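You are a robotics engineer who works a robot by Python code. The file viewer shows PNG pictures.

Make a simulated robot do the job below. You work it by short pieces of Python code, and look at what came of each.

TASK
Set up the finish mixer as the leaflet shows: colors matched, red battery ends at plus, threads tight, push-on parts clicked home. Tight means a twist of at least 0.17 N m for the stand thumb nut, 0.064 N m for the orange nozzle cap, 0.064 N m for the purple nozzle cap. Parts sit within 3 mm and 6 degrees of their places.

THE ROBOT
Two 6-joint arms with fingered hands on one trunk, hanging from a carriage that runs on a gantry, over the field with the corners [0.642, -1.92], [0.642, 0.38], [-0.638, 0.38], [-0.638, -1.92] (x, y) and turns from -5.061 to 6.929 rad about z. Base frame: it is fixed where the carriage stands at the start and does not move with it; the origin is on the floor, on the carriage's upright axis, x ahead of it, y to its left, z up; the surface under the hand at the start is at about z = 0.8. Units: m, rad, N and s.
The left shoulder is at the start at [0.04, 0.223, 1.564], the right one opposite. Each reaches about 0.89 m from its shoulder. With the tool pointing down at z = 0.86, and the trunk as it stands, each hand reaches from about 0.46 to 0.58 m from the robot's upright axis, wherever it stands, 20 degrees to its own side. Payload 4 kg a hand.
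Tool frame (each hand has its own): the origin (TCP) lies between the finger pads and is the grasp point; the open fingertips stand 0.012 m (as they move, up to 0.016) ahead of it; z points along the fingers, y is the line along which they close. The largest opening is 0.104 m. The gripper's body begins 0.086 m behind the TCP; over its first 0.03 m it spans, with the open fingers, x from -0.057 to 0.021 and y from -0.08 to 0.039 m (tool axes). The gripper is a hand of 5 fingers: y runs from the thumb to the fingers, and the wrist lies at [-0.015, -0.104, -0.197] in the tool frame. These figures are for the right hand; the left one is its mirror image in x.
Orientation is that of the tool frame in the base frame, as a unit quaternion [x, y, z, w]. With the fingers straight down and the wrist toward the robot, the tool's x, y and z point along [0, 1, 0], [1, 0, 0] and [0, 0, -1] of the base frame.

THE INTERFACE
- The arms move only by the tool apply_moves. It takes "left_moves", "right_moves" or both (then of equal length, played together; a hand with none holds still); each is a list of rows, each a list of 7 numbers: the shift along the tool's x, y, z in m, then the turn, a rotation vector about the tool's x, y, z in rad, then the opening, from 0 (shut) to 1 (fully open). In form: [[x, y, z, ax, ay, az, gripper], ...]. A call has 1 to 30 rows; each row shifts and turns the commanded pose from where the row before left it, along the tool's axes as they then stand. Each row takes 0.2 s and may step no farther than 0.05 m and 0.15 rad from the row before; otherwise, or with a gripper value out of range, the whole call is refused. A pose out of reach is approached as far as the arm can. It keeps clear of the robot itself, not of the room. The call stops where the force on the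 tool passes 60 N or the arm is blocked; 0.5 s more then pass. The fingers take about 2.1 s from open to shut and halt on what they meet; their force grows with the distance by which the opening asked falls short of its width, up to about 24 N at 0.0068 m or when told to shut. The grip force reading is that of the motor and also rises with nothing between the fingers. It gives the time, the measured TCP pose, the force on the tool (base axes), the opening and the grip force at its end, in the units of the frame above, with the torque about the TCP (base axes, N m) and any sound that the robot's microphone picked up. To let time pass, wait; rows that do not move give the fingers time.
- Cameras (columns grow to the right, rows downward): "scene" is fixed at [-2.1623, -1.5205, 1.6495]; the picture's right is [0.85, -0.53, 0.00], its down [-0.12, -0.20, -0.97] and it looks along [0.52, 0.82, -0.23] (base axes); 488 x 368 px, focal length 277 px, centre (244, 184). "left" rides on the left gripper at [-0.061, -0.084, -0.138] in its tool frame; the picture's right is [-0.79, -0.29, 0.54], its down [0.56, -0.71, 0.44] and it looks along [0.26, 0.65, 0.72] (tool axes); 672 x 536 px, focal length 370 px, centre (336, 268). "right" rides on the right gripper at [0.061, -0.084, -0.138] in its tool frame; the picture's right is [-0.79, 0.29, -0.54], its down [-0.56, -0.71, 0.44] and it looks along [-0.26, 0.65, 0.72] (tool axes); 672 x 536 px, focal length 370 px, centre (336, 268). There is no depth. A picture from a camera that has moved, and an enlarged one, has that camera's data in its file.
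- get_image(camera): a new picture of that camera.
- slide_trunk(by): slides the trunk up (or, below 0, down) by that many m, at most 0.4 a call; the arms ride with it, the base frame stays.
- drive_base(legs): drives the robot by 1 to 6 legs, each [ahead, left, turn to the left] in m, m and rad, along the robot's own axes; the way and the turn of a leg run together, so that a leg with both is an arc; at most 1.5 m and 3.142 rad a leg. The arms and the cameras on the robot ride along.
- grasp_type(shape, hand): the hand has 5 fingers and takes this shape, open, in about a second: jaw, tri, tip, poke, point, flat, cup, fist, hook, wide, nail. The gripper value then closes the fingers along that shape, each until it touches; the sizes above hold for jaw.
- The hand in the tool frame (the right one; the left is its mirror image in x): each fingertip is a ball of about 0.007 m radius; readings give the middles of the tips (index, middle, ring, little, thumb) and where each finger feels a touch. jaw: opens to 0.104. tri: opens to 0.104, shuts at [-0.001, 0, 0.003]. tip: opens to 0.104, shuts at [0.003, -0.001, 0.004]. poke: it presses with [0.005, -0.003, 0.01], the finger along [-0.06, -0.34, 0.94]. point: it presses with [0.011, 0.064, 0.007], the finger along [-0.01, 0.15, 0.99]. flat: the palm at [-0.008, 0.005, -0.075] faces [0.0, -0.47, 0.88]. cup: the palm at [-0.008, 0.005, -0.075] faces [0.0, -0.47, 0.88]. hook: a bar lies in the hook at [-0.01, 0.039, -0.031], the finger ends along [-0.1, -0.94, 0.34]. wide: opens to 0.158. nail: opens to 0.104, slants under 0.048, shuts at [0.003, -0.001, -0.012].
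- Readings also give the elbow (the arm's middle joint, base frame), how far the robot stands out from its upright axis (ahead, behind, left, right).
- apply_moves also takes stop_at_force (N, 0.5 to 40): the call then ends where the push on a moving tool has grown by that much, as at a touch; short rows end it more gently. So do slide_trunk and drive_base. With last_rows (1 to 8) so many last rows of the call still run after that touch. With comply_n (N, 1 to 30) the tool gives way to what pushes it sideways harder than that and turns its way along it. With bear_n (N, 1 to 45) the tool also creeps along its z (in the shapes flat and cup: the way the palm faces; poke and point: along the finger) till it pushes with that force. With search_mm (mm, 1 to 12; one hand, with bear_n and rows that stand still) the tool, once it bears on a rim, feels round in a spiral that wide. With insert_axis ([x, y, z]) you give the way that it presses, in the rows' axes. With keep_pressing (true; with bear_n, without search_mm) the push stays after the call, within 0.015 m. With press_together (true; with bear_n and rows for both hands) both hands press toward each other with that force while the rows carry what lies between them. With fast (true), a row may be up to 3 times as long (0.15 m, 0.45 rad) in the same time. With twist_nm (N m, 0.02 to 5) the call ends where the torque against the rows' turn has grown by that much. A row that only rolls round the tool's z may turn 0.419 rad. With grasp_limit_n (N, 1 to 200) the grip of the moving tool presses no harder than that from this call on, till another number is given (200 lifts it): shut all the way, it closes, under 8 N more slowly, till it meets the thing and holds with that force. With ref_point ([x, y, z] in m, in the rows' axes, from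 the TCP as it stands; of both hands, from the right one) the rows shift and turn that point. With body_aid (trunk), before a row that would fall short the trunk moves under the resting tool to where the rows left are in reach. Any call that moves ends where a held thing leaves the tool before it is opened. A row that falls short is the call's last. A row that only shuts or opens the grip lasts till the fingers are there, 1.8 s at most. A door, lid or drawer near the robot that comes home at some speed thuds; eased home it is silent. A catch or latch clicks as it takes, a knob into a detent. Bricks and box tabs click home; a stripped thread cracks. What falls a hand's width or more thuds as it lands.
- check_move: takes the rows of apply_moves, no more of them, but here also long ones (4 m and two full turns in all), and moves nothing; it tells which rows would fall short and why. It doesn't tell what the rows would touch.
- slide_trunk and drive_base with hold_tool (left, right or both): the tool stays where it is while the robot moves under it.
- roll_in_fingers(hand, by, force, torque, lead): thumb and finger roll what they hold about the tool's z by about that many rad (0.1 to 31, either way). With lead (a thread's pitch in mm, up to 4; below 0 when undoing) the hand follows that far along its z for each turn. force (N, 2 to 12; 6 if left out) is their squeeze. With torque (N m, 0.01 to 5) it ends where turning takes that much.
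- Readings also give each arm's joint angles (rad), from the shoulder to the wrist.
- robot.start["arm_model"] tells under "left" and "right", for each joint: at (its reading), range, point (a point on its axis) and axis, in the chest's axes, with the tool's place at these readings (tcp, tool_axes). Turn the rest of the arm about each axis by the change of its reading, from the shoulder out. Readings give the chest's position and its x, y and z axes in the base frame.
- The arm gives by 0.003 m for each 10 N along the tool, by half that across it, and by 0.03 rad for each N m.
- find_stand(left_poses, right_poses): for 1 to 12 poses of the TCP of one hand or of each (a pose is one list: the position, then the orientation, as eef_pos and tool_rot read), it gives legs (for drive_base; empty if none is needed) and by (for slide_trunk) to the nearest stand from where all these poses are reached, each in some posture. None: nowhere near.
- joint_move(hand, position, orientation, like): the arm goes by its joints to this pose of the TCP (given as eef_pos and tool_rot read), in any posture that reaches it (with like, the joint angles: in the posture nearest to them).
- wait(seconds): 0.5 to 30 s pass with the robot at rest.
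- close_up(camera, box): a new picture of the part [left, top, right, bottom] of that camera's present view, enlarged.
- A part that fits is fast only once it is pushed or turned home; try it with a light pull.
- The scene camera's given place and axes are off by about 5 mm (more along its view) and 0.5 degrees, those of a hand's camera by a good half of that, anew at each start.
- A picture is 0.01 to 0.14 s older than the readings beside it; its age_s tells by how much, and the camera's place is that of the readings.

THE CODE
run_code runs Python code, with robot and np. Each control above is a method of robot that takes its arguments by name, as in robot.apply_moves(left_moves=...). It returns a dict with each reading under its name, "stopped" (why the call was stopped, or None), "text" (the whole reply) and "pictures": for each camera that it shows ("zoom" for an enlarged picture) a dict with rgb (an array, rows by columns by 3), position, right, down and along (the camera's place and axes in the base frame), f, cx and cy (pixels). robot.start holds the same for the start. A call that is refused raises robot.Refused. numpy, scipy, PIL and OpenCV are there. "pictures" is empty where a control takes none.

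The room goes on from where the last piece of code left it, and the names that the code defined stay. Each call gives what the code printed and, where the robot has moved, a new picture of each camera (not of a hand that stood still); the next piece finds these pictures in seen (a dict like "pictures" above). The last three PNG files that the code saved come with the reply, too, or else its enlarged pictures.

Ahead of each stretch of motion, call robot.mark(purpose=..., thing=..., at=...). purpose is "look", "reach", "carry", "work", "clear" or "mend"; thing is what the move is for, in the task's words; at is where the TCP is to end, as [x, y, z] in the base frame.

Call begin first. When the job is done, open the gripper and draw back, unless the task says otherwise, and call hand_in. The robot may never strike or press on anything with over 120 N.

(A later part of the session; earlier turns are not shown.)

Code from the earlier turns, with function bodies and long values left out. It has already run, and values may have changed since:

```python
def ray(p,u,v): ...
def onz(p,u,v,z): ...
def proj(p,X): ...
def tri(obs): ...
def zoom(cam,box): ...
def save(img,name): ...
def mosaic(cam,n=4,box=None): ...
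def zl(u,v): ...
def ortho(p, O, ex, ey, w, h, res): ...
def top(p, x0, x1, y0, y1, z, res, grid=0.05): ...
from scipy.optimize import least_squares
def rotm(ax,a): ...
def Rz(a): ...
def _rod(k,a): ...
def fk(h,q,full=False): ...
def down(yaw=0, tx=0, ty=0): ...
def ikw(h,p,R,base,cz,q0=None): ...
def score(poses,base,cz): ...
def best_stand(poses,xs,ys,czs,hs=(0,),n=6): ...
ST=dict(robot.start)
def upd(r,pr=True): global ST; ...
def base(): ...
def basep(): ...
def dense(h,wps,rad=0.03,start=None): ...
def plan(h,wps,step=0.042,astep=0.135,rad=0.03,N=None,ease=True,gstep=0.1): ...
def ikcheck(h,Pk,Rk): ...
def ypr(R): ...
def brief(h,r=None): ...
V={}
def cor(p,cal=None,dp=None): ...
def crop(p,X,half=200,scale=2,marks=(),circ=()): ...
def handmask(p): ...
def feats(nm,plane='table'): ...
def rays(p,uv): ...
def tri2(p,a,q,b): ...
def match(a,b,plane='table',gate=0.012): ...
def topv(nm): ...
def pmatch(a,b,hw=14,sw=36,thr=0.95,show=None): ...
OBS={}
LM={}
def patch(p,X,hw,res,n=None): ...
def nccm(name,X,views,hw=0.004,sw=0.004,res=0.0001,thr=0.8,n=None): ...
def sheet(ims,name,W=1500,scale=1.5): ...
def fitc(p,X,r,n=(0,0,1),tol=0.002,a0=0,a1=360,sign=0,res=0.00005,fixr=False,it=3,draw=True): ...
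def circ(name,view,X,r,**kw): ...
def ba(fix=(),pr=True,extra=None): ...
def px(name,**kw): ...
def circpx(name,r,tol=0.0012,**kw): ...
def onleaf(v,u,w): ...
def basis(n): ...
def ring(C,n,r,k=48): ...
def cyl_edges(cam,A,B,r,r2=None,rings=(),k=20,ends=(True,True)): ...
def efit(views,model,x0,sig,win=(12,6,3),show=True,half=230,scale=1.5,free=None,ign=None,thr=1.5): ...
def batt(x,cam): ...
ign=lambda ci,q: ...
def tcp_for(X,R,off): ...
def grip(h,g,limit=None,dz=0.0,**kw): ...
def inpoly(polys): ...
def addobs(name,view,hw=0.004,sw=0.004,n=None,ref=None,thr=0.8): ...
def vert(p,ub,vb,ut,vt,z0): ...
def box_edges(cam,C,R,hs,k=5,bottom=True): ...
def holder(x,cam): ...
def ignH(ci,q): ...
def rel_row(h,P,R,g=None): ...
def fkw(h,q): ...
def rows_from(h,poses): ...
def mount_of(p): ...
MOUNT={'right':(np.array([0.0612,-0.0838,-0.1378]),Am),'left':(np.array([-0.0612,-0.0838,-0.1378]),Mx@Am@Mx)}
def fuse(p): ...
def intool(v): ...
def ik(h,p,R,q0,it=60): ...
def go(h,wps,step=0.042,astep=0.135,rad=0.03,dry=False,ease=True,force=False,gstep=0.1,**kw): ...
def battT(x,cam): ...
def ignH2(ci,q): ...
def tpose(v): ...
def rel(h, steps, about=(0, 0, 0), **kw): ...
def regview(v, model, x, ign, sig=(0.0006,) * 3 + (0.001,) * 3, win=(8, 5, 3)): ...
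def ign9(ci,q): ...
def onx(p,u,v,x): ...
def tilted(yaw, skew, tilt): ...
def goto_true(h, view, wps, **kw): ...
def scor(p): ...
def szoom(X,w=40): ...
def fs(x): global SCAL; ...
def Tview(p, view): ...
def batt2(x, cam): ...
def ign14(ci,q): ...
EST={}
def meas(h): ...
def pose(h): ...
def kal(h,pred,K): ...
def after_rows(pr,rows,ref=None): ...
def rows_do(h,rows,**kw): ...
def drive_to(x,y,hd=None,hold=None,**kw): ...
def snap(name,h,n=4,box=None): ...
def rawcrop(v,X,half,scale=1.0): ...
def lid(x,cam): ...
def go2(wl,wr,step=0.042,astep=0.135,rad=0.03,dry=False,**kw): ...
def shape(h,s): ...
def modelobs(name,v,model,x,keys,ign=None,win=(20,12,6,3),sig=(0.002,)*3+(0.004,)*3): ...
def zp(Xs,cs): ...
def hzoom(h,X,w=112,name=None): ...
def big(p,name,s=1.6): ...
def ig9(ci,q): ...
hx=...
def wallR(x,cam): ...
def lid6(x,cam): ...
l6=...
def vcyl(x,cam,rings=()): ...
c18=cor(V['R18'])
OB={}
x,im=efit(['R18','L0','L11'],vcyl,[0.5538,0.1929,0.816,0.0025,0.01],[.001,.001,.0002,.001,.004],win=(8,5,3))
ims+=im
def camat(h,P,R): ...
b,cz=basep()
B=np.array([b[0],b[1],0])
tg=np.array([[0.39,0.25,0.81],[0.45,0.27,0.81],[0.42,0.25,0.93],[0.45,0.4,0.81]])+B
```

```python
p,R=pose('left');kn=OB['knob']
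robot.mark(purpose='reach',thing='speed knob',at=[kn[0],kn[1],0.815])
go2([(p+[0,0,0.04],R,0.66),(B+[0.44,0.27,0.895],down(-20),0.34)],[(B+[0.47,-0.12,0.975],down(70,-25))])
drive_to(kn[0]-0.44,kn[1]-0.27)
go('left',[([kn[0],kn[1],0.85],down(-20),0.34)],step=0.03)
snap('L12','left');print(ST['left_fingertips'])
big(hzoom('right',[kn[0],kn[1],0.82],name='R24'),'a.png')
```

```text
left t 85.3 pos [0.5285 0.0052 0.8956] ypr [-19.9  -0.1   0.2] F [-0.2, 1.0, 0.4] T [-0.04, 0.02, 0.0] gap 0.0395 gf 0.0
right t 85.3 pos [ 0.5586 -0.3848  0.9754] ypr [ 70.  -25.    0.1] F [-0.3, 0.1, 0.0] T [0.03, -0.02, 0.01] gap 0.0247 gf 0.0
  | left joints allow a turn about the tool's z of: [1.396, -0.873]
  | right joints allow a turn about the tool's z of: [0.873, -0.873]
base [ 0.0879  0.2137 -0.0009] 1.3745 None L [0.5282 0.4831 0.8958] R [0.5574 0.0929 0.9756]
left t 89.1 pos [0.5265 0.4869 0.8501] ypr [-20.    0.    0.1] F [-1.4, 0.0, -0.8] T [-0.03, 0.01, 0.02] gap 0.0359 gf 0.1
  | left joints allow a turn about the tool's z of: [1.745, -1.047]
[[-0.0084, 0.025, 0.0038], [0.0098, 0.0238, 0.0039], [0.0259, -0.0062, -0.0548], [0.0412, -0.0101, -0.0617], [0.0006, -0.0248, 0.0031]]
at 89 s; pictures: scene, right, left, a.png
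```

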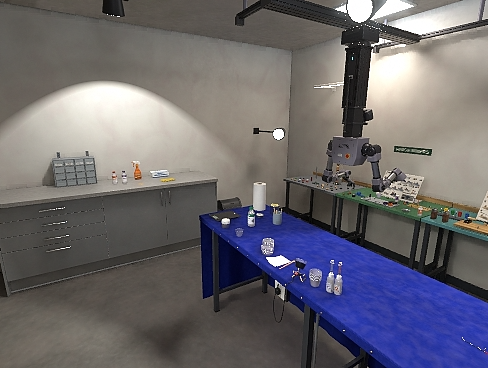

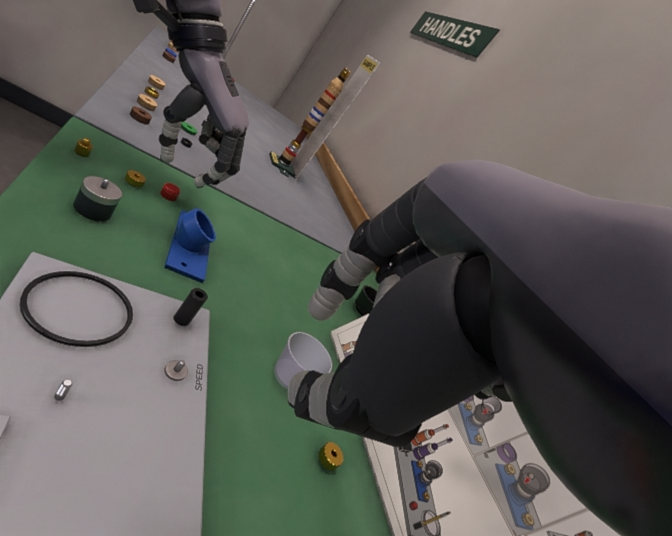

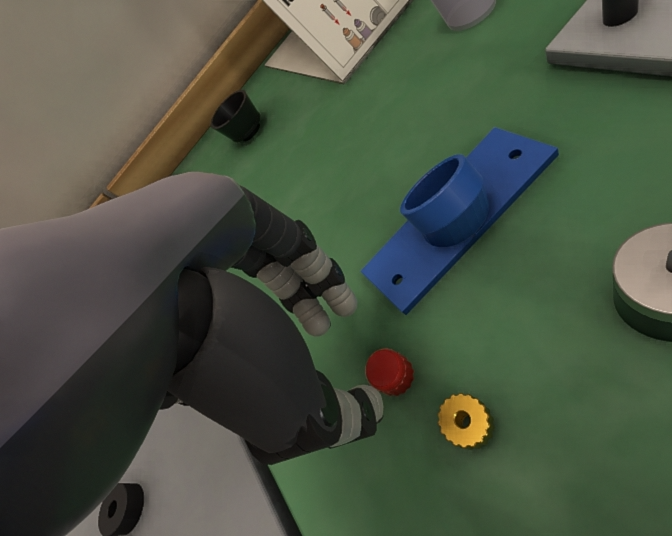

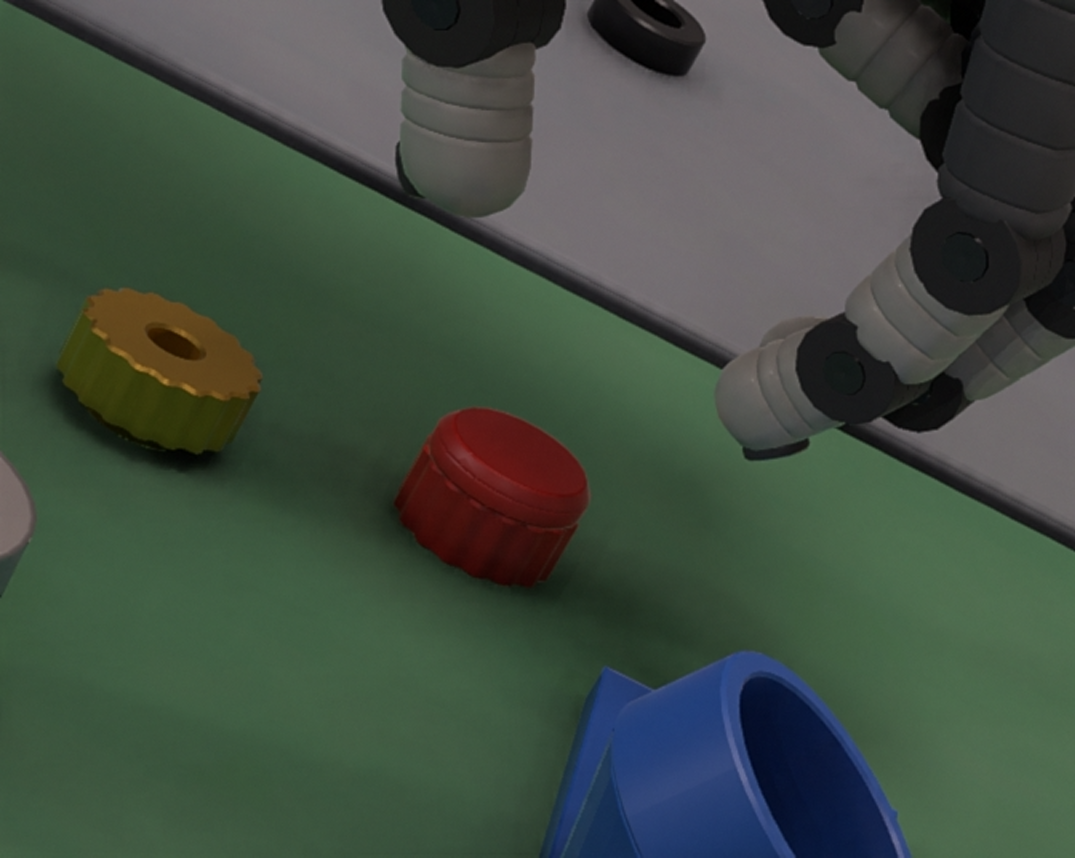

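```python
def lathe(prof,sil=(),k=40):
    # prof: rings (z, r, which) with which in 'all','front'; sil: silhouettes (z0,r0,z1,r1)
    def f(C,n,cam):
        P=[];T=[];n=np.asarray(n,float)
        for z,r,w in prof:
            p,t,D=ring(C+n*z,n,r,k);fr=((cam-p)*D).sum(1)>0
            m=np.ones(k,bool) if w=='all' else fr if w=='front' else ~fr
            P.append(p[m]);T.append(t[m])
        for z0,r0,z1,r1 in sil:
            p,t=cyl_edges(cam,C+n*z0,C+n*z1,r0,r1,k=10,ends=(False,False));P.append(p);T.append(t)
        return np.vstack(P),np.vstack(T)
    return f
def axis(a,b,n0=(0,0,1)):
    e1,e2,n=basis(n0);v=n+a*e1+b*e2;return v/np.linalg.norm(v)
def posed(f,n0=(0,0,1)): return lambda x,cam:f(np.asarray(x[:3]),axis(x[3],x[4],n0),cam)
def knobm(x,cam): return lathe([(0,x[5],'front'),(x[6],x[7],'all')],[(0,x[5],0.0105,x[5])])(np.asarray(x[:3]),axis(x[3],x[4]),cam)
kx,im=efit(['L12','R24','R18'],knobm,[kn[0],kn[1],0.8,0,0,0.0108,0.016,0.0088],[.003,.003,.0003,.001,.001,.001,.002,.002],win=(12,8,5,3));print(kx)
kx2,im2=efit(['L12'],knobm,kx,[.003,.003,.0001,.001,.001,.0001,.0001,.0001],win=(8,5,3));print(kx2)
sheet(im+im2,'a.png',scale=0.9)
R=down(-20);T=tcp_for([kx2[0],kx2[1],0.8092],R,[0.0005,-0.0008,0.0037]);print(T)
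robot.mark(purpose='reach',thing='speed knob',at=list(T))
r=go('left',[(T+[0,0,0.02],R),(T,R)],step=0.005,rad=0.005,ease=False,stop_at_force=3)
if not r['stopped']: grip('left',0.0,limit=7)
big(hzoom('right',[kn[0],kn[1],0.82],name='R25'),'b.png')
```

```text
[ 0.5261  0.4847  0.8013 -0.0006  0.      0.0113  0.0151  0.0095]
[ 0.5256  0.4845  0.8013 -0.0005 -0.0004  0.0113  0.0151  0.0095]
[0.5262 0.4838 0.8129]
left t 91.1 pos [0.5264 0.4838 0.8131] ypr [-20.    0.   -0.1] F [1.0, 0.0, 0.4] T [-0.02, 0.01, 0.01] gap 0.0359 gf 0.0
  | left joints allow a turn about the tool's z of: [2.094, -1.222]
left t 92.6 pos [0.5267 0.4838 0.8135] ypr [-19.9   0.   -0.2] F [-0.5, -0.2, 0.4] T [-0.01, 0.02, 0.01] gap 0.0169 gf 2.9
  | left_mean force: [-0.19, -0.11, 0.12]
  | left_touch: [[-0.0039, 0.0056, 0.0037], -, -, -, [0.0012, -0.013, 0.0034]]
  | right_mean force: [0.06, -0.1, 0.08]
  | left joints allow a turn about the tool's z of: [2.094, -1.222]
  tips [-0.0062, 0.0118, 0.0034] [0.0091, 0.0141, 0.0034] [0.0, -0.0198, 0.0036]
at 93 s; pictures: scene, left, a.png, b.png
```

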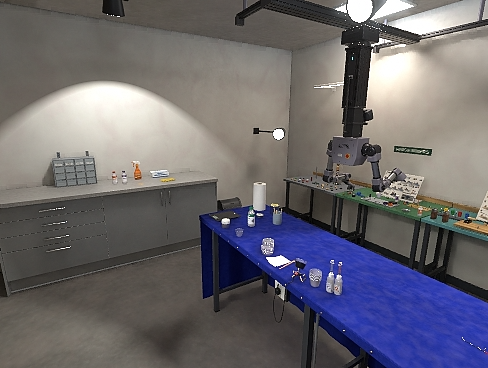

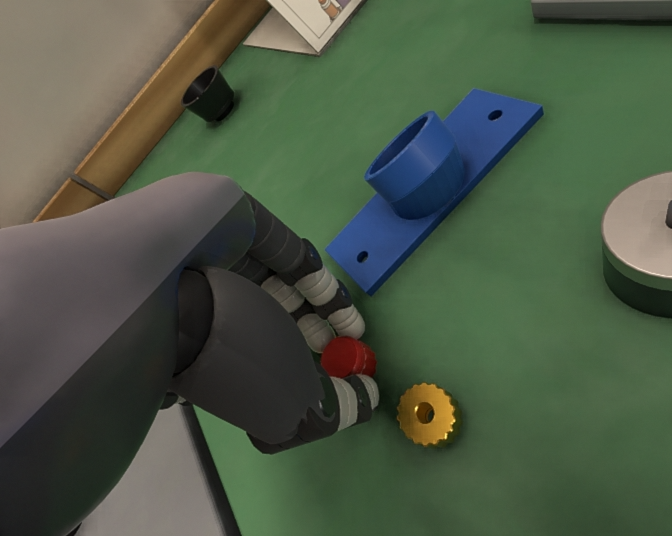

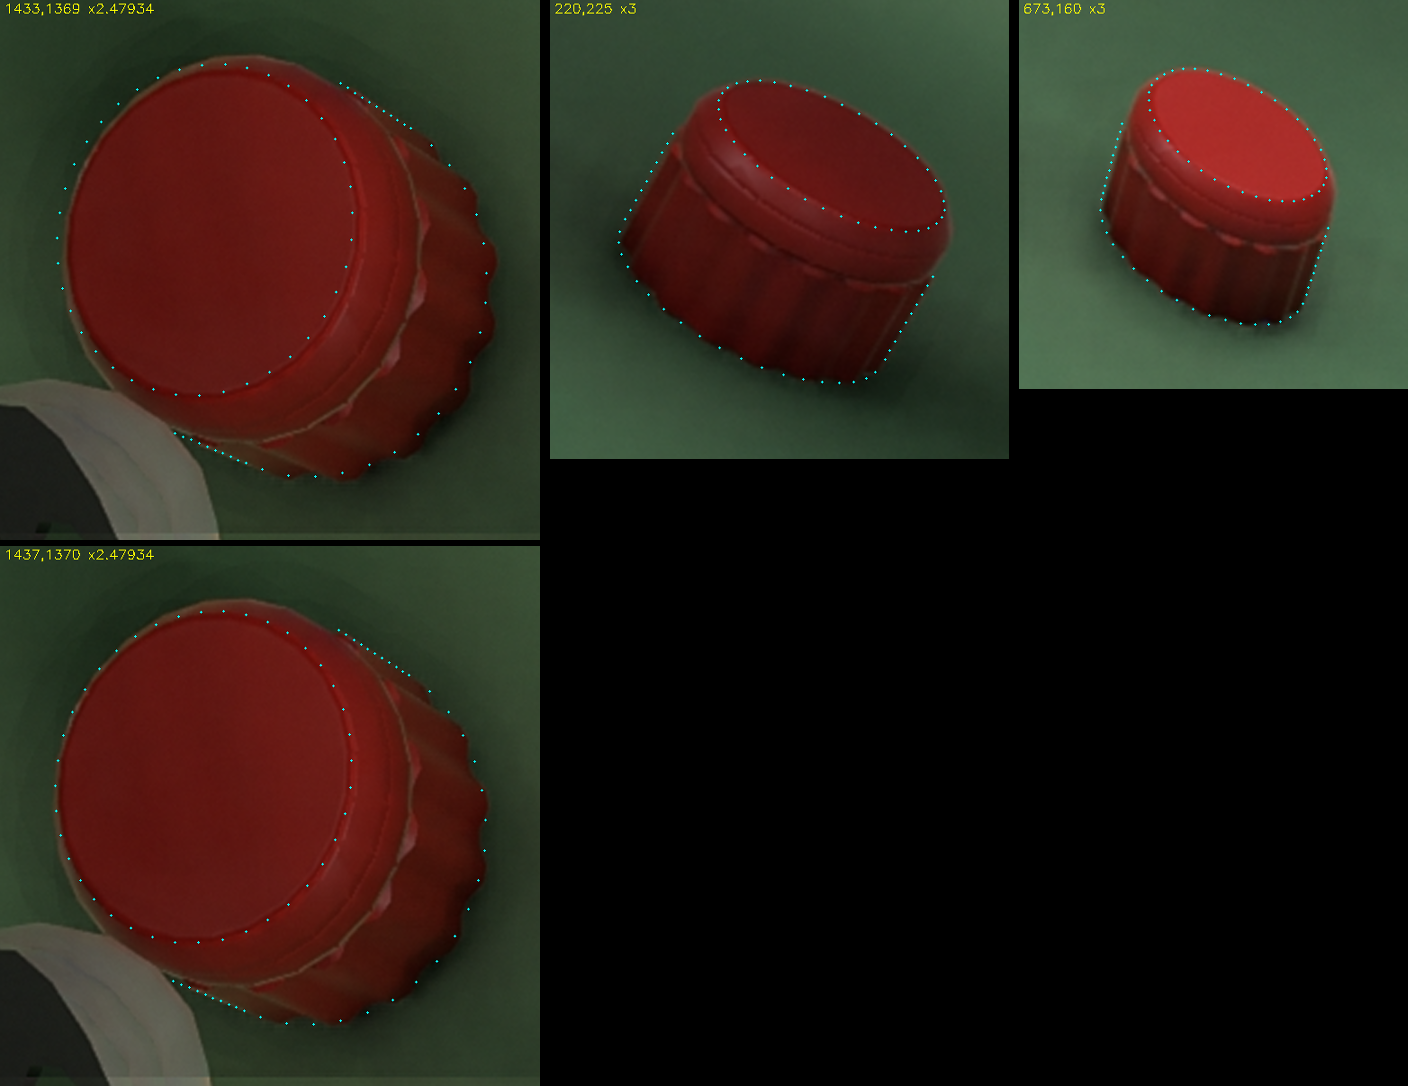

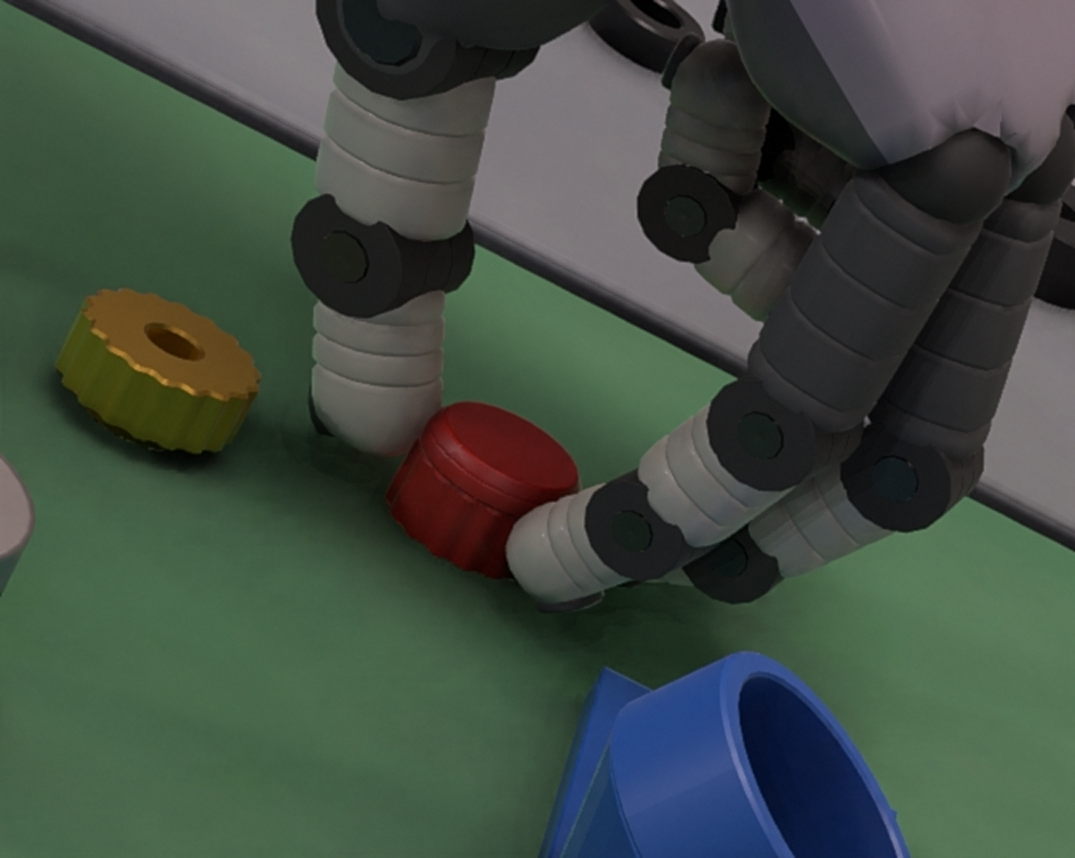

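```python
def wait(s,h):
    r=upd(robot.wait(seconds=s),False);brief(h,r);tp=ST[h+'_fingertips'];print('  tips',tp[0],tp[1],tp[4]);return r
wait(0.5,'left')
if ST['left_grip_force']>5 and ST['left_finger_gap']>0.01:
    p,R=pose('left');sh=OB['shaft']
    robot.mark(purpose='carry',thing='speed knob',at=[sh[0],sh[1],0.83])
    go('left',[(p+[0,0,0.072],R)],step=0.03)
    b,cz=basep();p,R=pose('left')
    drive_to(b[0]+sh[0]-p[0],b[1]+sh[1]-p[1])
    go('left',[([sh[0]+0.001,sh[1],0.847],R)],step=0.02)
    snap('L13','left')
    big(hzoom('right',[sh[0],sh[1],0.83],name='R26'),'a.png')
    save(V['L13']['rgb'][1100:1900,1100:1900],'b.png')
```

```text
left t 93.1 pos [0.5267 0.4838 0.8135] ypr [-19.9   0.   -0.2] F [-0.8, -0.4, 1.5] T [-0.03, 0.0, 0.01] gap 0.0165 gf 5.1
  | left_mean force: [-0.25, 0.22, -0.01]
  | left_touch: [[-0.0044, 0.008, 0.0038], [0.0068, 0.0089, 0.0028], -, -, [0.0015, -0.0121, 0.0031]]
  | right_mean force: [0.11, 0.18, -0.04]
  tips [-0.0068, 0.0133, 0.0038] [0.0105, 0.013, 0.004] [-0.0002, -0.0174, 0.0029]
left t 94.4 pos [0.5263 0.4843 0.8856] ypr [-19.9  -0.   -0.2] F [0.0, 0.2, -0.8] T [-0.01, -0.04, -0.01] gap 0.0151 gf 4.7
  | left_touch: [[-0.0048, 0.0071, 0.0039], [0.0067, 0.0074, 0.0036], -, -, [0.0004, -0.0117, 0.004]]
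  | left joints allow a turn about the tool's z of: [1.571, -0.873]
base [ 0.1174 -0.0766  0.0046] 1.3751 None L [0.5535 0.1965 0.8855] R [ 0.5866 -0.1943  0.9757]
left t 97.7 pos [0.5542 0.1924 0.8467] ypr [-19.7   0.   -0.2] F [-0.7, 0.5, 0.1] T [-0.02, 0.02, -0.03] gap 0.0144 gf 4.9
  | left_touch: [[-0.005, 0.0075, 0.0034], [0.0068, 0.0079, 0.0036], -, -, [0.0014, -0.0124, 0.0032]]
  | left joints allow a turn about the tool's z of: [1.745, -0.873]
at 98 s; pictures: scene, right, left, a.png, b.png
```

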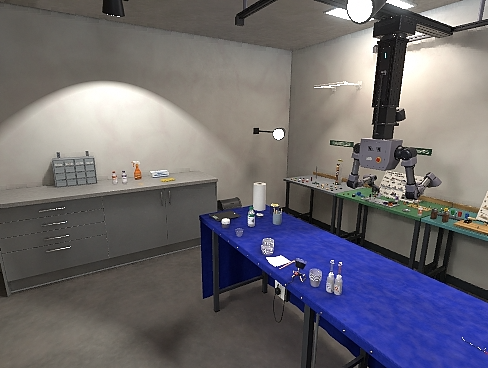

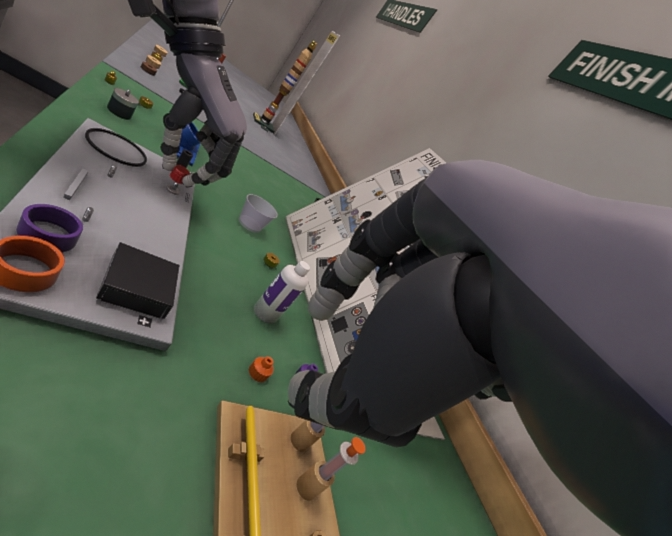

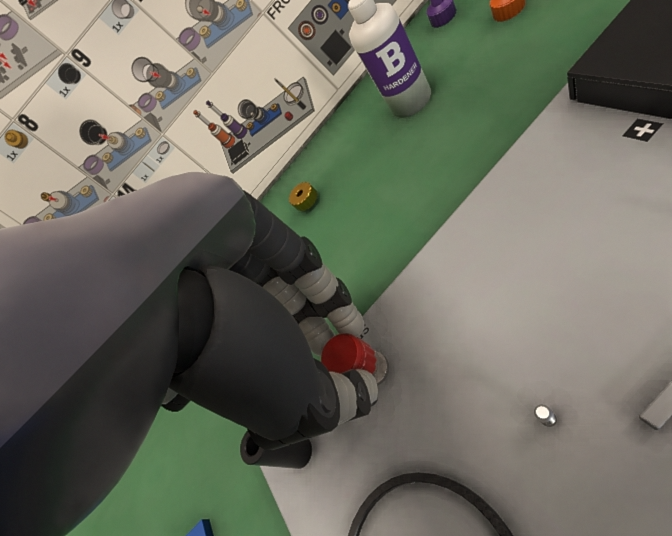

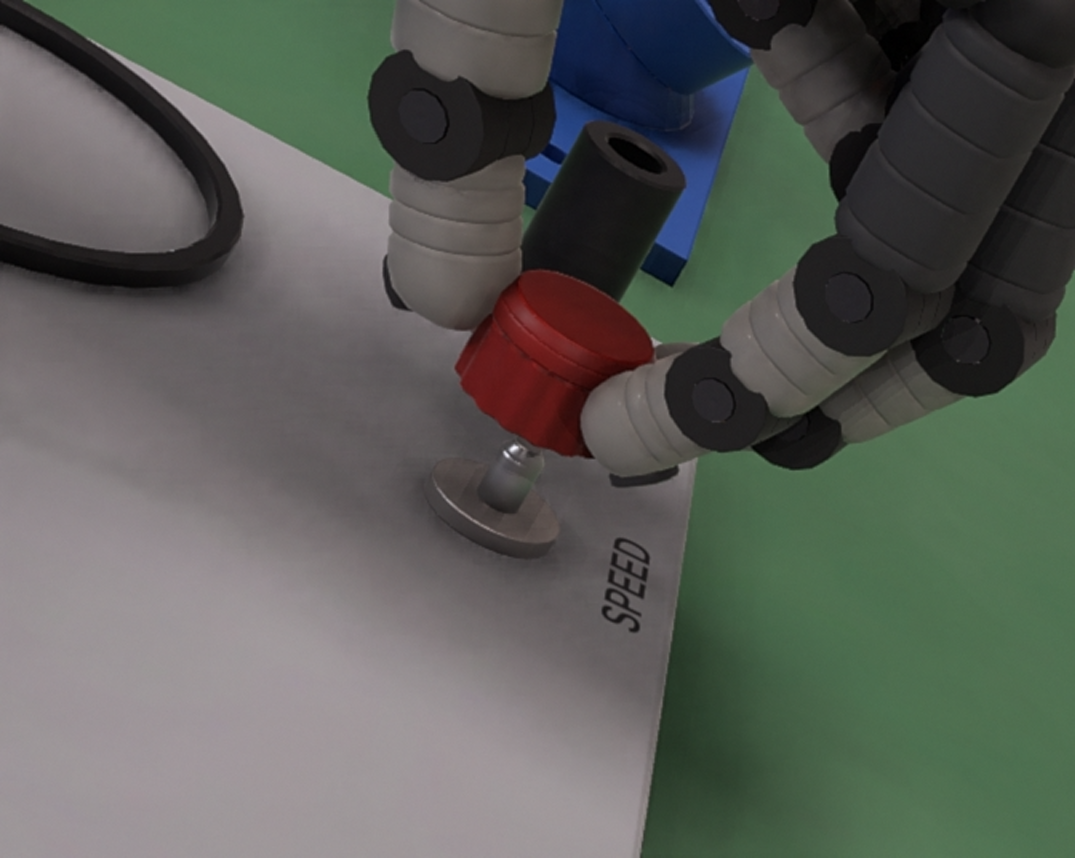

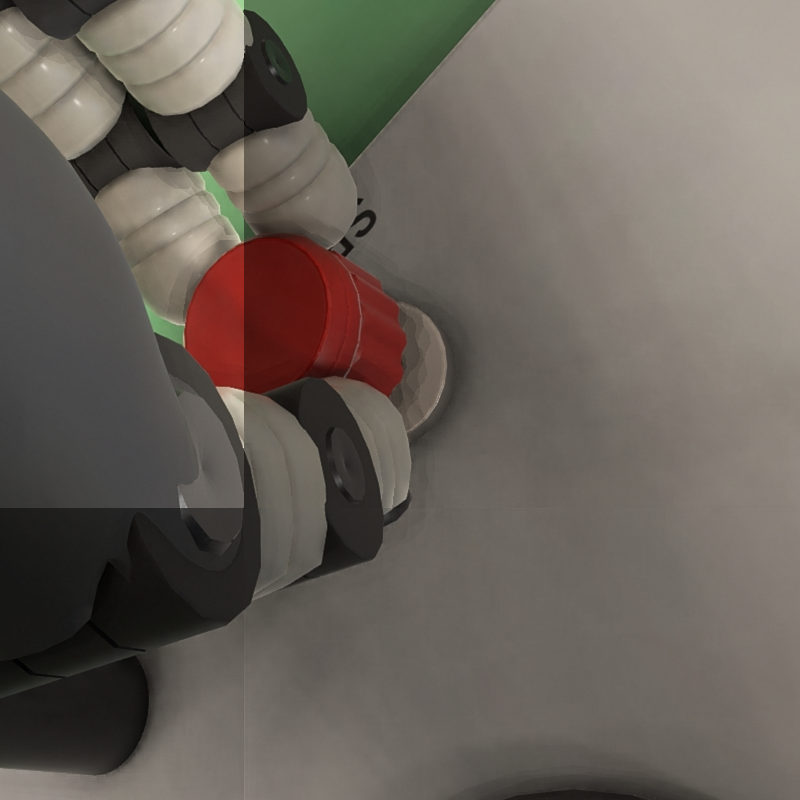

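```python
ZP=0.8138
UP=np.array([0,0,1.])
def vfit(name,views,f,x0,sig,ign=None,win=(10,6,3)):
    x,im=efit(views,f,x0,sig,win=win,ign=ign);print(name,np.round(x,5));OB[name]=x;return im
m_bh=lambda x,cam:lathe([(0,x[3],'front'),(x[2],x[3]-0.0004,'all')],[(0.001,x[3],x[2]-0.001,x[3])])(np.array([x[0],x[1],ZP]),UP,cam)
m_ws=lambda x,cam:lathe([(0,x[3],'front'),(x[2],x[3],'all')],[(x[2],0.003,x[2]+0.008,0.003)])(np.array([x[0],x[1],ZP]),UP,cam)
m_dr=lambda x,cam:lathe([(0,x[3],'front'),(x[2],x[3],'back'),(x[2],x[4],'front'),(0,x[4],'back')],k=90)(np.array([x[0],x[1],ZP]),UP,cam)
m_st=lambda x,cam:lathe([(0,x[3],'front'),(x[2],x[4],'all')],[(0.001,x[3],x[2]-0.001,x[3])],k=24)(np.array([x[0],x[1],ZP]),UP,cam)
ims=vfit('bh',['L0','R18'],m_bh,[0.5549,0.2509,0.036,0.008],[.001,.001,.002,.001])
ims+=vfit('ws',['L0','R18'],m_ws,[0.5539,0.1929,0.002,0.009],[.001,.001,.001,.001])
ims+=vfit('dr',['L0','R18'],m_dr,[0.474,0.231,0.004,0.0368,0.0338],[.002,.002,.002,.002,.002],ign=lambda ci,q:q[:,0]>2684,win=(16,10,6,3))
X1=onz(c18,298,1146,0.826);X2=onz(c18,25*4,443*4,0.826);print(X1,X2)
ims+=vfit('studL',['R18'],m_st,[X1[0],X1[1],0.0125,0.003,0.0022],[.002,.002,.004,.001,.001])
ims+=vfit('studR',['R18','R5','R7'],m_st,[X2[0],X2[1],0.0125,0.003,0.0022],[.002,.002,.004,.001,.001],win=(16,10,6,3))
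sheet(ims,'a.png',scale=0.7)
```

```text
bh [0.5549 0.2509 0.0356 0.008 ]
ws [0.5538 0.1929 0.0021 0.0087]
dr [0.4765 0.2323 0.003  0.0369 0.0333]
[0.4829 0.157  0.826 ] [0.4814 0.0562 0.826 ]
studL [0.4829 0.1578 0.0105 0.003  0.002 ]
studR [0.4813 0.0562 0.016  0.0019 0.002 ]
at 98 s; pictures: a.png
```

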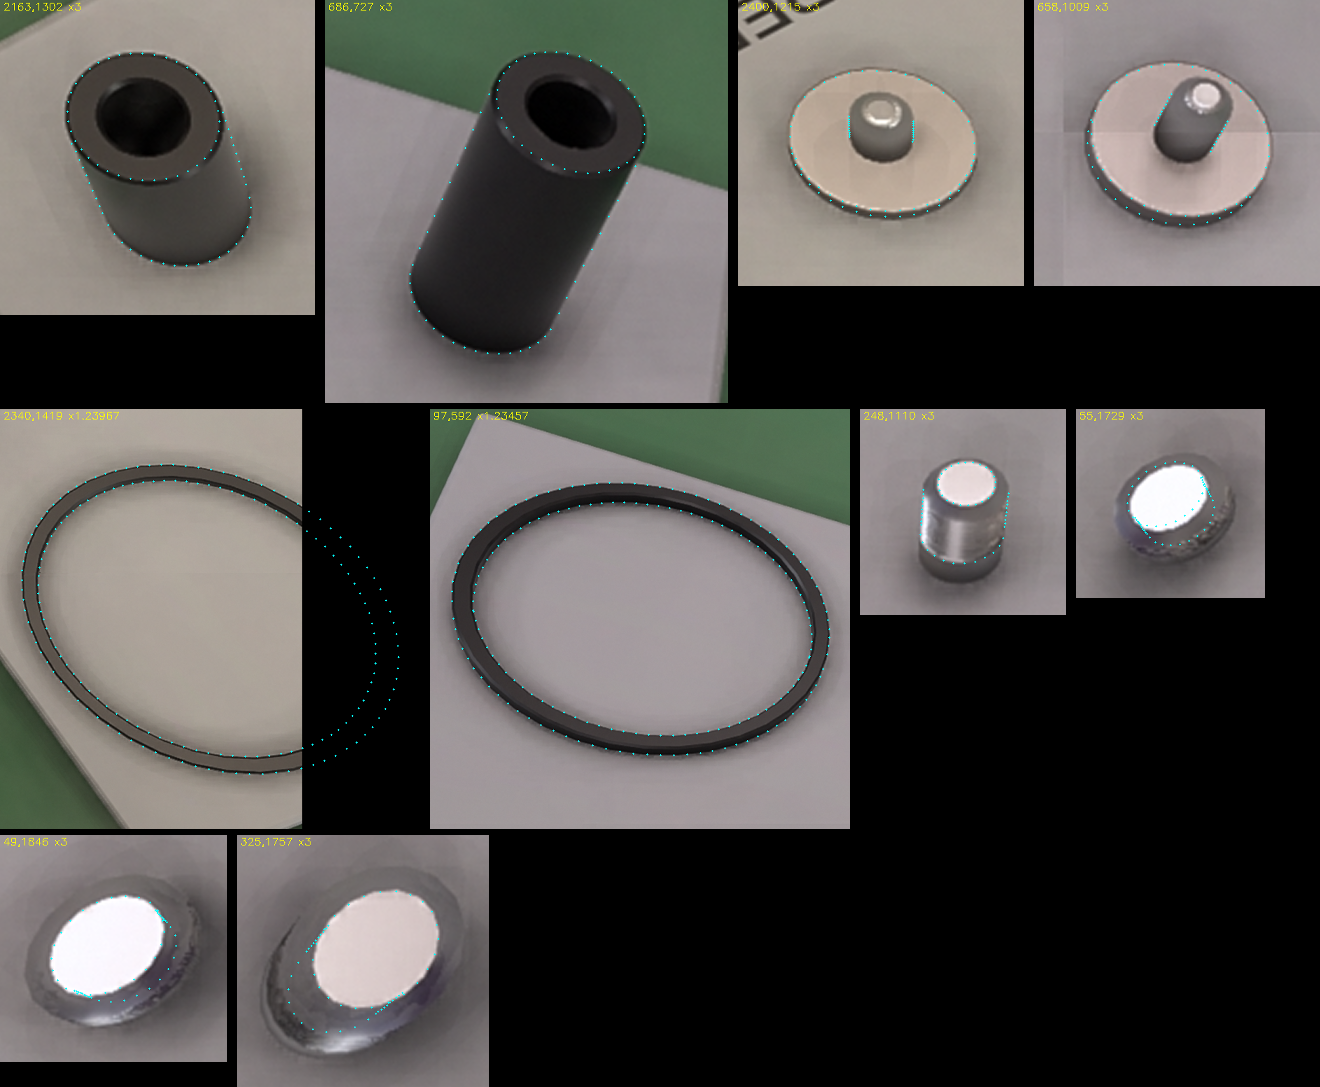

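```python
def cat(*E): return np.vstack([e[0] for e in E]),np.vstack([e[1] for e in E])
def label(cam,which):
    C=np.array([hx[0],hx[1],ZP])+Rz(hx[3])@([-hx[12],0.0377,0] if which=='L' else [hx[12],-0.0385,0]);return box_edges(cam,C,Rz(hx[3]),[0.0054,0.0054,1e-5],k=6)
def register(v,names,sp=0.0006,sr=0.001):
    # pose of a view from landmark observations already in OBS
    p=V[v]
    def f(d):
        q=cor(p,dp=d);o=[d/np.array([sp]*3+[sr]*3)]
        for k in names:
            r_=ray(q,*OBS[k][v]);w=LM[k]-q['position'];e=(w-r_*(w@r_))/0.00015;o.append(np.sign(e)*np.sqrt(4*np.log1p(e*e/4)))
        return np.concatenate(o)
    s=least_squares(f,np.zeros(6),x_scale=0.001);p['dp']=s.x;print(v,'dp',(s.x*1e3).round(2),'res',np.abs(s.fun[6:]).max().round(1))
def lm_ncc(name,v,**kw):
    X=LM[name].copy();im=addobs(name,v,**kw);LM[name]=X;return im
ims=[lm_ncc('plusL','L13',hw=0.005,sw=0.003),circ('nut2','L13',LM['nut2'],0.0033,tol=0.001),circ('washer','L13',[0.5538,0.1929,0.8159],0.0087,tol=0.001,a0=-150,a1=-30,fixr=True)]
OBS['washer'].pop('L13')
register('L13',['plusL','nut2'])
KN=[[1280,1430],[1330,1335],[1420,1335],[1505,1400],[1510,1530],[1520,1600],[1280,1700]]
im=regview('L13',lambda x,cam:cat(m_ws(OB['ws'],cam),label(cam,'L'),m_dr(OB['dr'],cam)),None,lambda ci,q:inpoly([KN])(0,q)|(q[:,1]>2138),win=(10,6,3))
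im+=regview('R26',lambda x,cam:cat(m_ws(OB['ws'],cam),m_bh(OB['bh'],cam)),None,inpoly([[[280,230],[325,150],[410,205],[400,290],[330,285]]]),win=(14,8,5,3))
P,R=tpose('L13');x0=[*(P+R@[0.0006,-0.0022,0.0122]),0,0,*kx[5:]]
T13=[[1100,1400],[1290,1470],[1330,1488],[1410,1472],[1470,1485],[1510,1550],[1500,1700],[1100,1700]]
k6,i2=efit(['L13','R26'],knobm,x0,[.003,.003,.003,.15,.15,.0002,.0002,.0002],win=(14,8,5,3),ign=lambda ci,q:inpoly([T13])(0,q) if ci==0 else inpoly([[[360,255],[385,232],[430,220],[430,300],[375,295]]])(0,q));print(k6,'shaft',OB['ws'][:2])
sheet(im+i2+ims,'a.png',scale=1.0)
```

```text
plusL [('L13', 1.0, np.float64(0.9), np.float64(-1.9))]
nut2 L13 [0.7072 0.1414 0.8122] r 0.00306 inl 0.53
washer L13 [0.5549 0.1937 0.8159] r 0.00870 inl 0.46
L13 dp [ 0.15 -0.32 -0.2   0.62 -0.91 -1.4 ] res 3.5
L13 dp [ 0.1147 -0.226  -0.4436  1.3792  0.1525 -1.7067]
R26 dp [-0.3465  0.1782 -0.6038 -0.8561  0.4165 -0.4762]
[0.5529 0.1943 0.8319 0.0008 0.0004 0.0116 0.0155 0.01  ] shaft [0.5538 0.1929]
at 98 s; pictures: a.png
```

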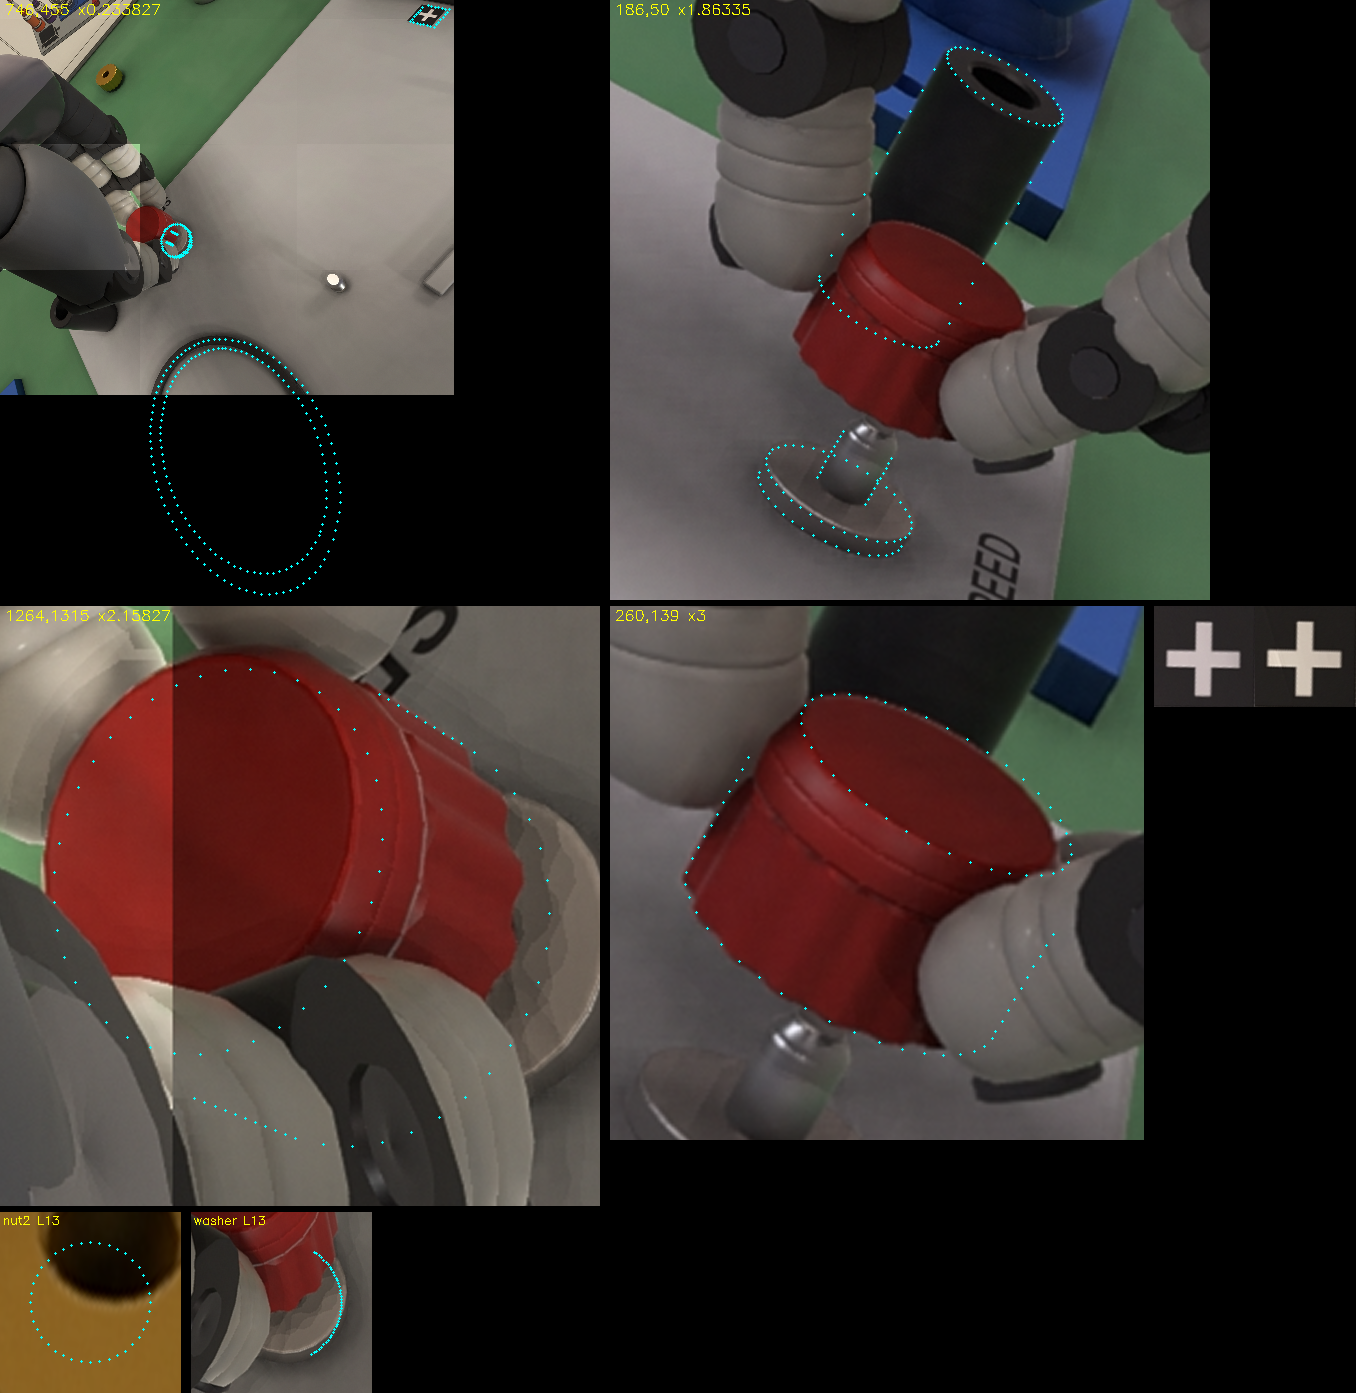

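```python
V['L13'].pop('dp')
print(match('L0','L13','leaf'),match('R11','L13','leaf'))
X=onz(cor(V['L13']),*OBS['nut2']['L13'],0.8122)+[0.0034,-0.001,0]
ims=[circ('nut2','L13',X,0.0033,tol=0.001)]
X=onz(cor(V['L13']),543*4,412*4,0.829);ims.append(circ('studL','L13',X,0.002,tol=0.0008));ims.append(circ('studL','R18',onz(c18,298,1146,0.829),0.002,tol=0.0008))
for v in('R18','R5','R7'): ims.append(circ('studR',v,[0.4813,0.0562,0.8298],0.002,tol=0.0006))
sheet(ims,'a.png')
print(ST['left_eef_pos'],meas('left')[0],pose('left')[0])
ba(extra=zp,pr=False);print(V['L13']['dp']*1e3,LM['studL'],LM['studR'],LM['plusL'],LM['washer'])
```

```text
397 246
nut2 L13 [0.7105 0.1402 0.8122] r 0.00326 inl 0.88
studL L13 [0.485  0.1564 0.829 ] r 0.00200 inl 1.00
studL R18 [0.4832 0.1558 0.829 ] r 0.00200 inl 1.00
studR R18 [0.4815 0.0559 0.8298] r 0.00201 inl 1.00
studR R5 [0.4813 0.0562 0.8298] r 0.00199 inl 1.00
studR R7 [0.4813 0.0562 0.8298] r 0.00197 inl 1.00
[0.552, 0.1919, 0.8466] [0.553  0.1918 0.8463] [0.5542 0.1924 0.8467]
cost 157.89002309144252 
left [-0.7531  2.6917 -0.5875 -0.2703 -0.8464  2.9901] sd [0.346  0.3181 0.5477 0.8732 0.8125 0.7659] 
right [-3.0013  2.9866  1.6415  0.3914  0.7537  0.5264] sd [0.2757 0.2756 0.4339 0.7292 0.6759 0.6363]
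[-0.9134  0.128  -0.3342 -0.4201  0.3324  0.6555] [0.4834 0.1561 0.8281] [0.4816 0.056  0.8286] [0.5283 0.0249 0.8139] [0.5537 0.1926 0.8162]
at 98 s; pictures: a.png
```

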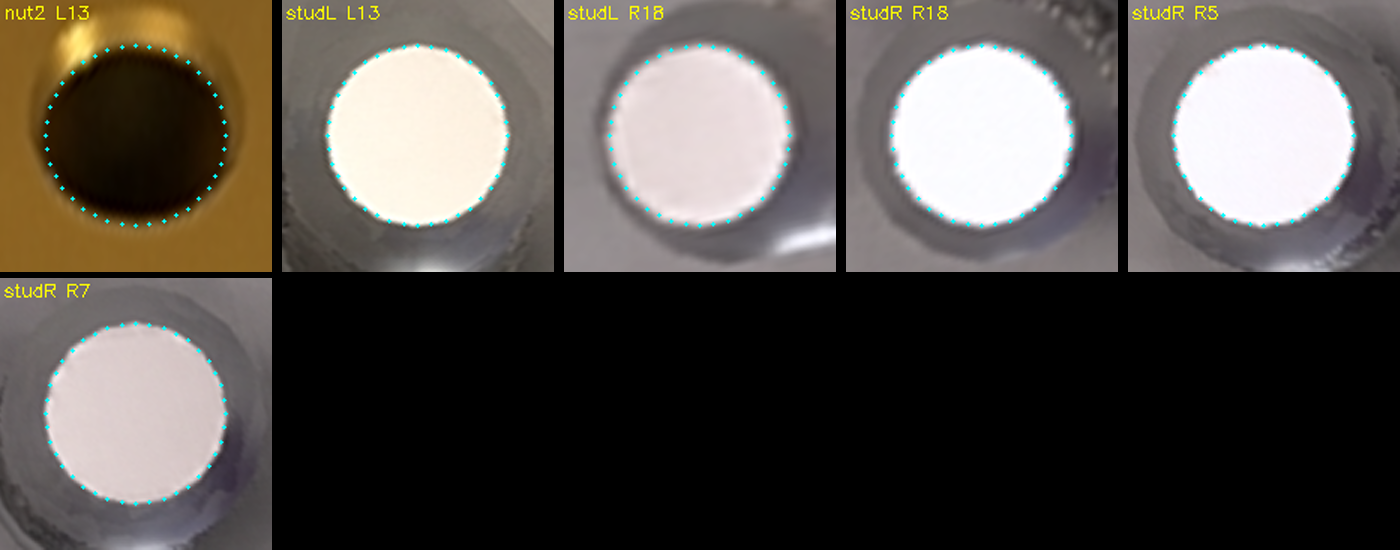

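```python
def sync(v):
    h=V[v]['h'];EST[h]=tpose(v)
sync('L13')
import inspect
_d=drive_to
def drive_to(x,y,hd=None,hold=None,**kw):
    r=_d(x,y,hd,hold,**kw)
    for h in('left','right'): kal(h,pose(h),0.55)
    return r
ims=vfit('bh',['L0','R18'],m_bh,OB['bh'],[.001,.001,.002,.001])+vfit('ws',['L0','R18'],m_ws,OB['ws'],[.001,.001,.001,.001])
im=regview('R26',lambda x,cam:cat(m_ws(OB['ws'],cam),m_bh(OB['bh'],cam)),None,inpoly([[[280,230],[325,150],[410,205],[400,290],[330,285]]]),win=(14,8,5,3))
P,R=tpose('L13');x0=[*(P+R@[0.0008,-0.0018,0.0128]),0,0,0.0112,0.0158,0.0095]
k6,i2=efit(['L13','R26'],knobm,x0,[.003,.003,.003,.15,.15,.0001,.0002,.0001],win=(12,8,5,3),ign=lambda ci,q:inpoly([T13])(0,q) if ci==0 else inpoly([[[360,255],[385,232],[430,220],[430,300],[375,295]]])(0,q));print(k6,'shaft',OB['ws'][:2],R.T@(k6[:3]-P))
sheet(i2,'a.png',scale=1.2)
```

```text
bh [0.5548 0.2505 0.0358 0.0079]
ws [0.5538 0.1925 0.0024 0.0087]
R26 dp [-0.1579  0.1257 -0.5069 -0.6868  0.2268 -0.1104]
[ 0.5525  0.1943  0.832   0.0023 -0.0186  0.0112  0.0156  0.0095] shaft [0.5538 0.1925] [ 0.0015 -0.0013  0.0144]
at 98 s; pictures: a.png
```

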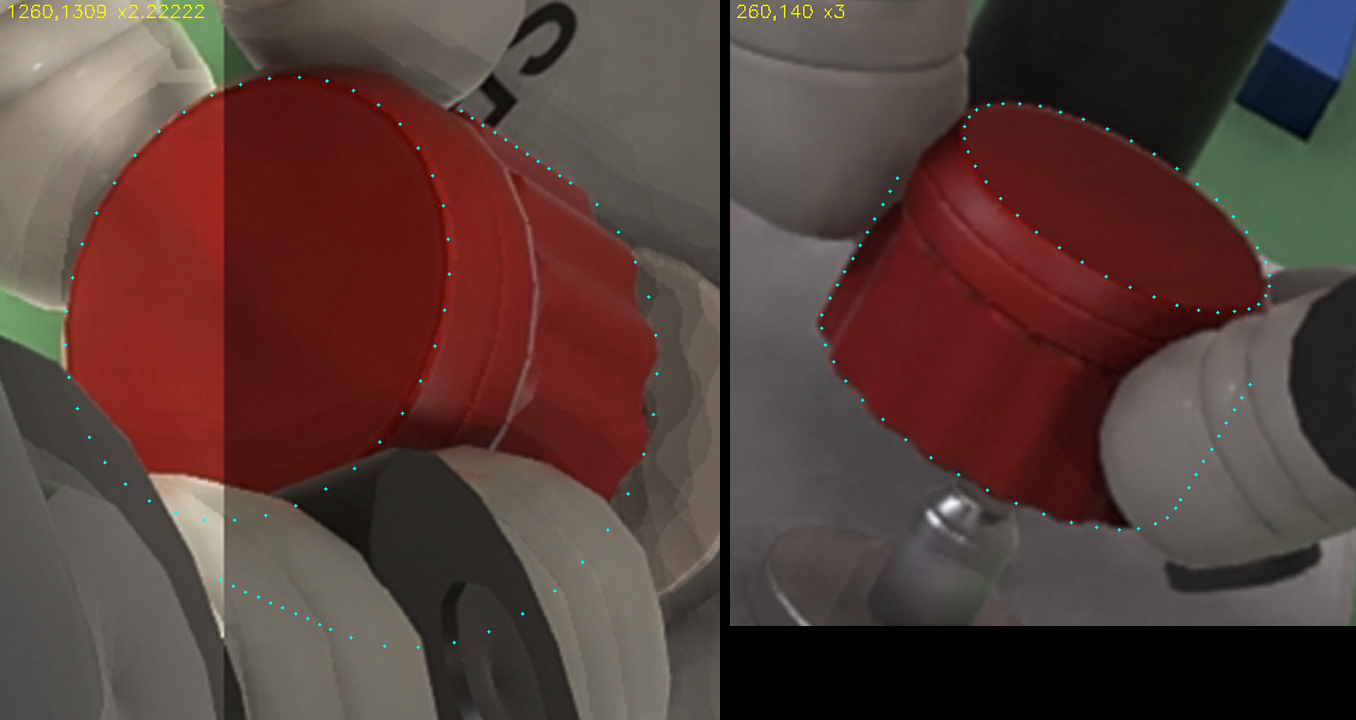

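```python
robot.mark(purpose='carry',thing='speed knob',at=[0.5545,0.1905,0.831])
d=[0.0013,-0.0018]
r=rel('left',[([*d,-0.002],0),([*d,-0.019],0)],step=0.003,rad=0.001,ease=False,stop_at_force=5)
big(hzoom('right',[sh[0],sh[1],0.83],name='R27'),'a.png');V['R27']['dp']=V['R26']['dp']
```

```text
left t 99.6 pos [0.5538 0.1908 0.8292] ypr [-20.   -0.1  -0.2] F [-1.2, -1.8, 3.6] T [0.03, 0.05, 0.02] gap 0.0154 gf 6.6
  | left_touch: [[-0.0044, 0.0066, 0.0032], [0.0066, 0.0085, 0.0034], -, -, [0.0009, -0.0118, 0.0032]]
  | left joints allow a turn about the tool's z of: [1.745, -1.047]
  | heard: snap
at 100 s; pictures: scene, left, a.png
```

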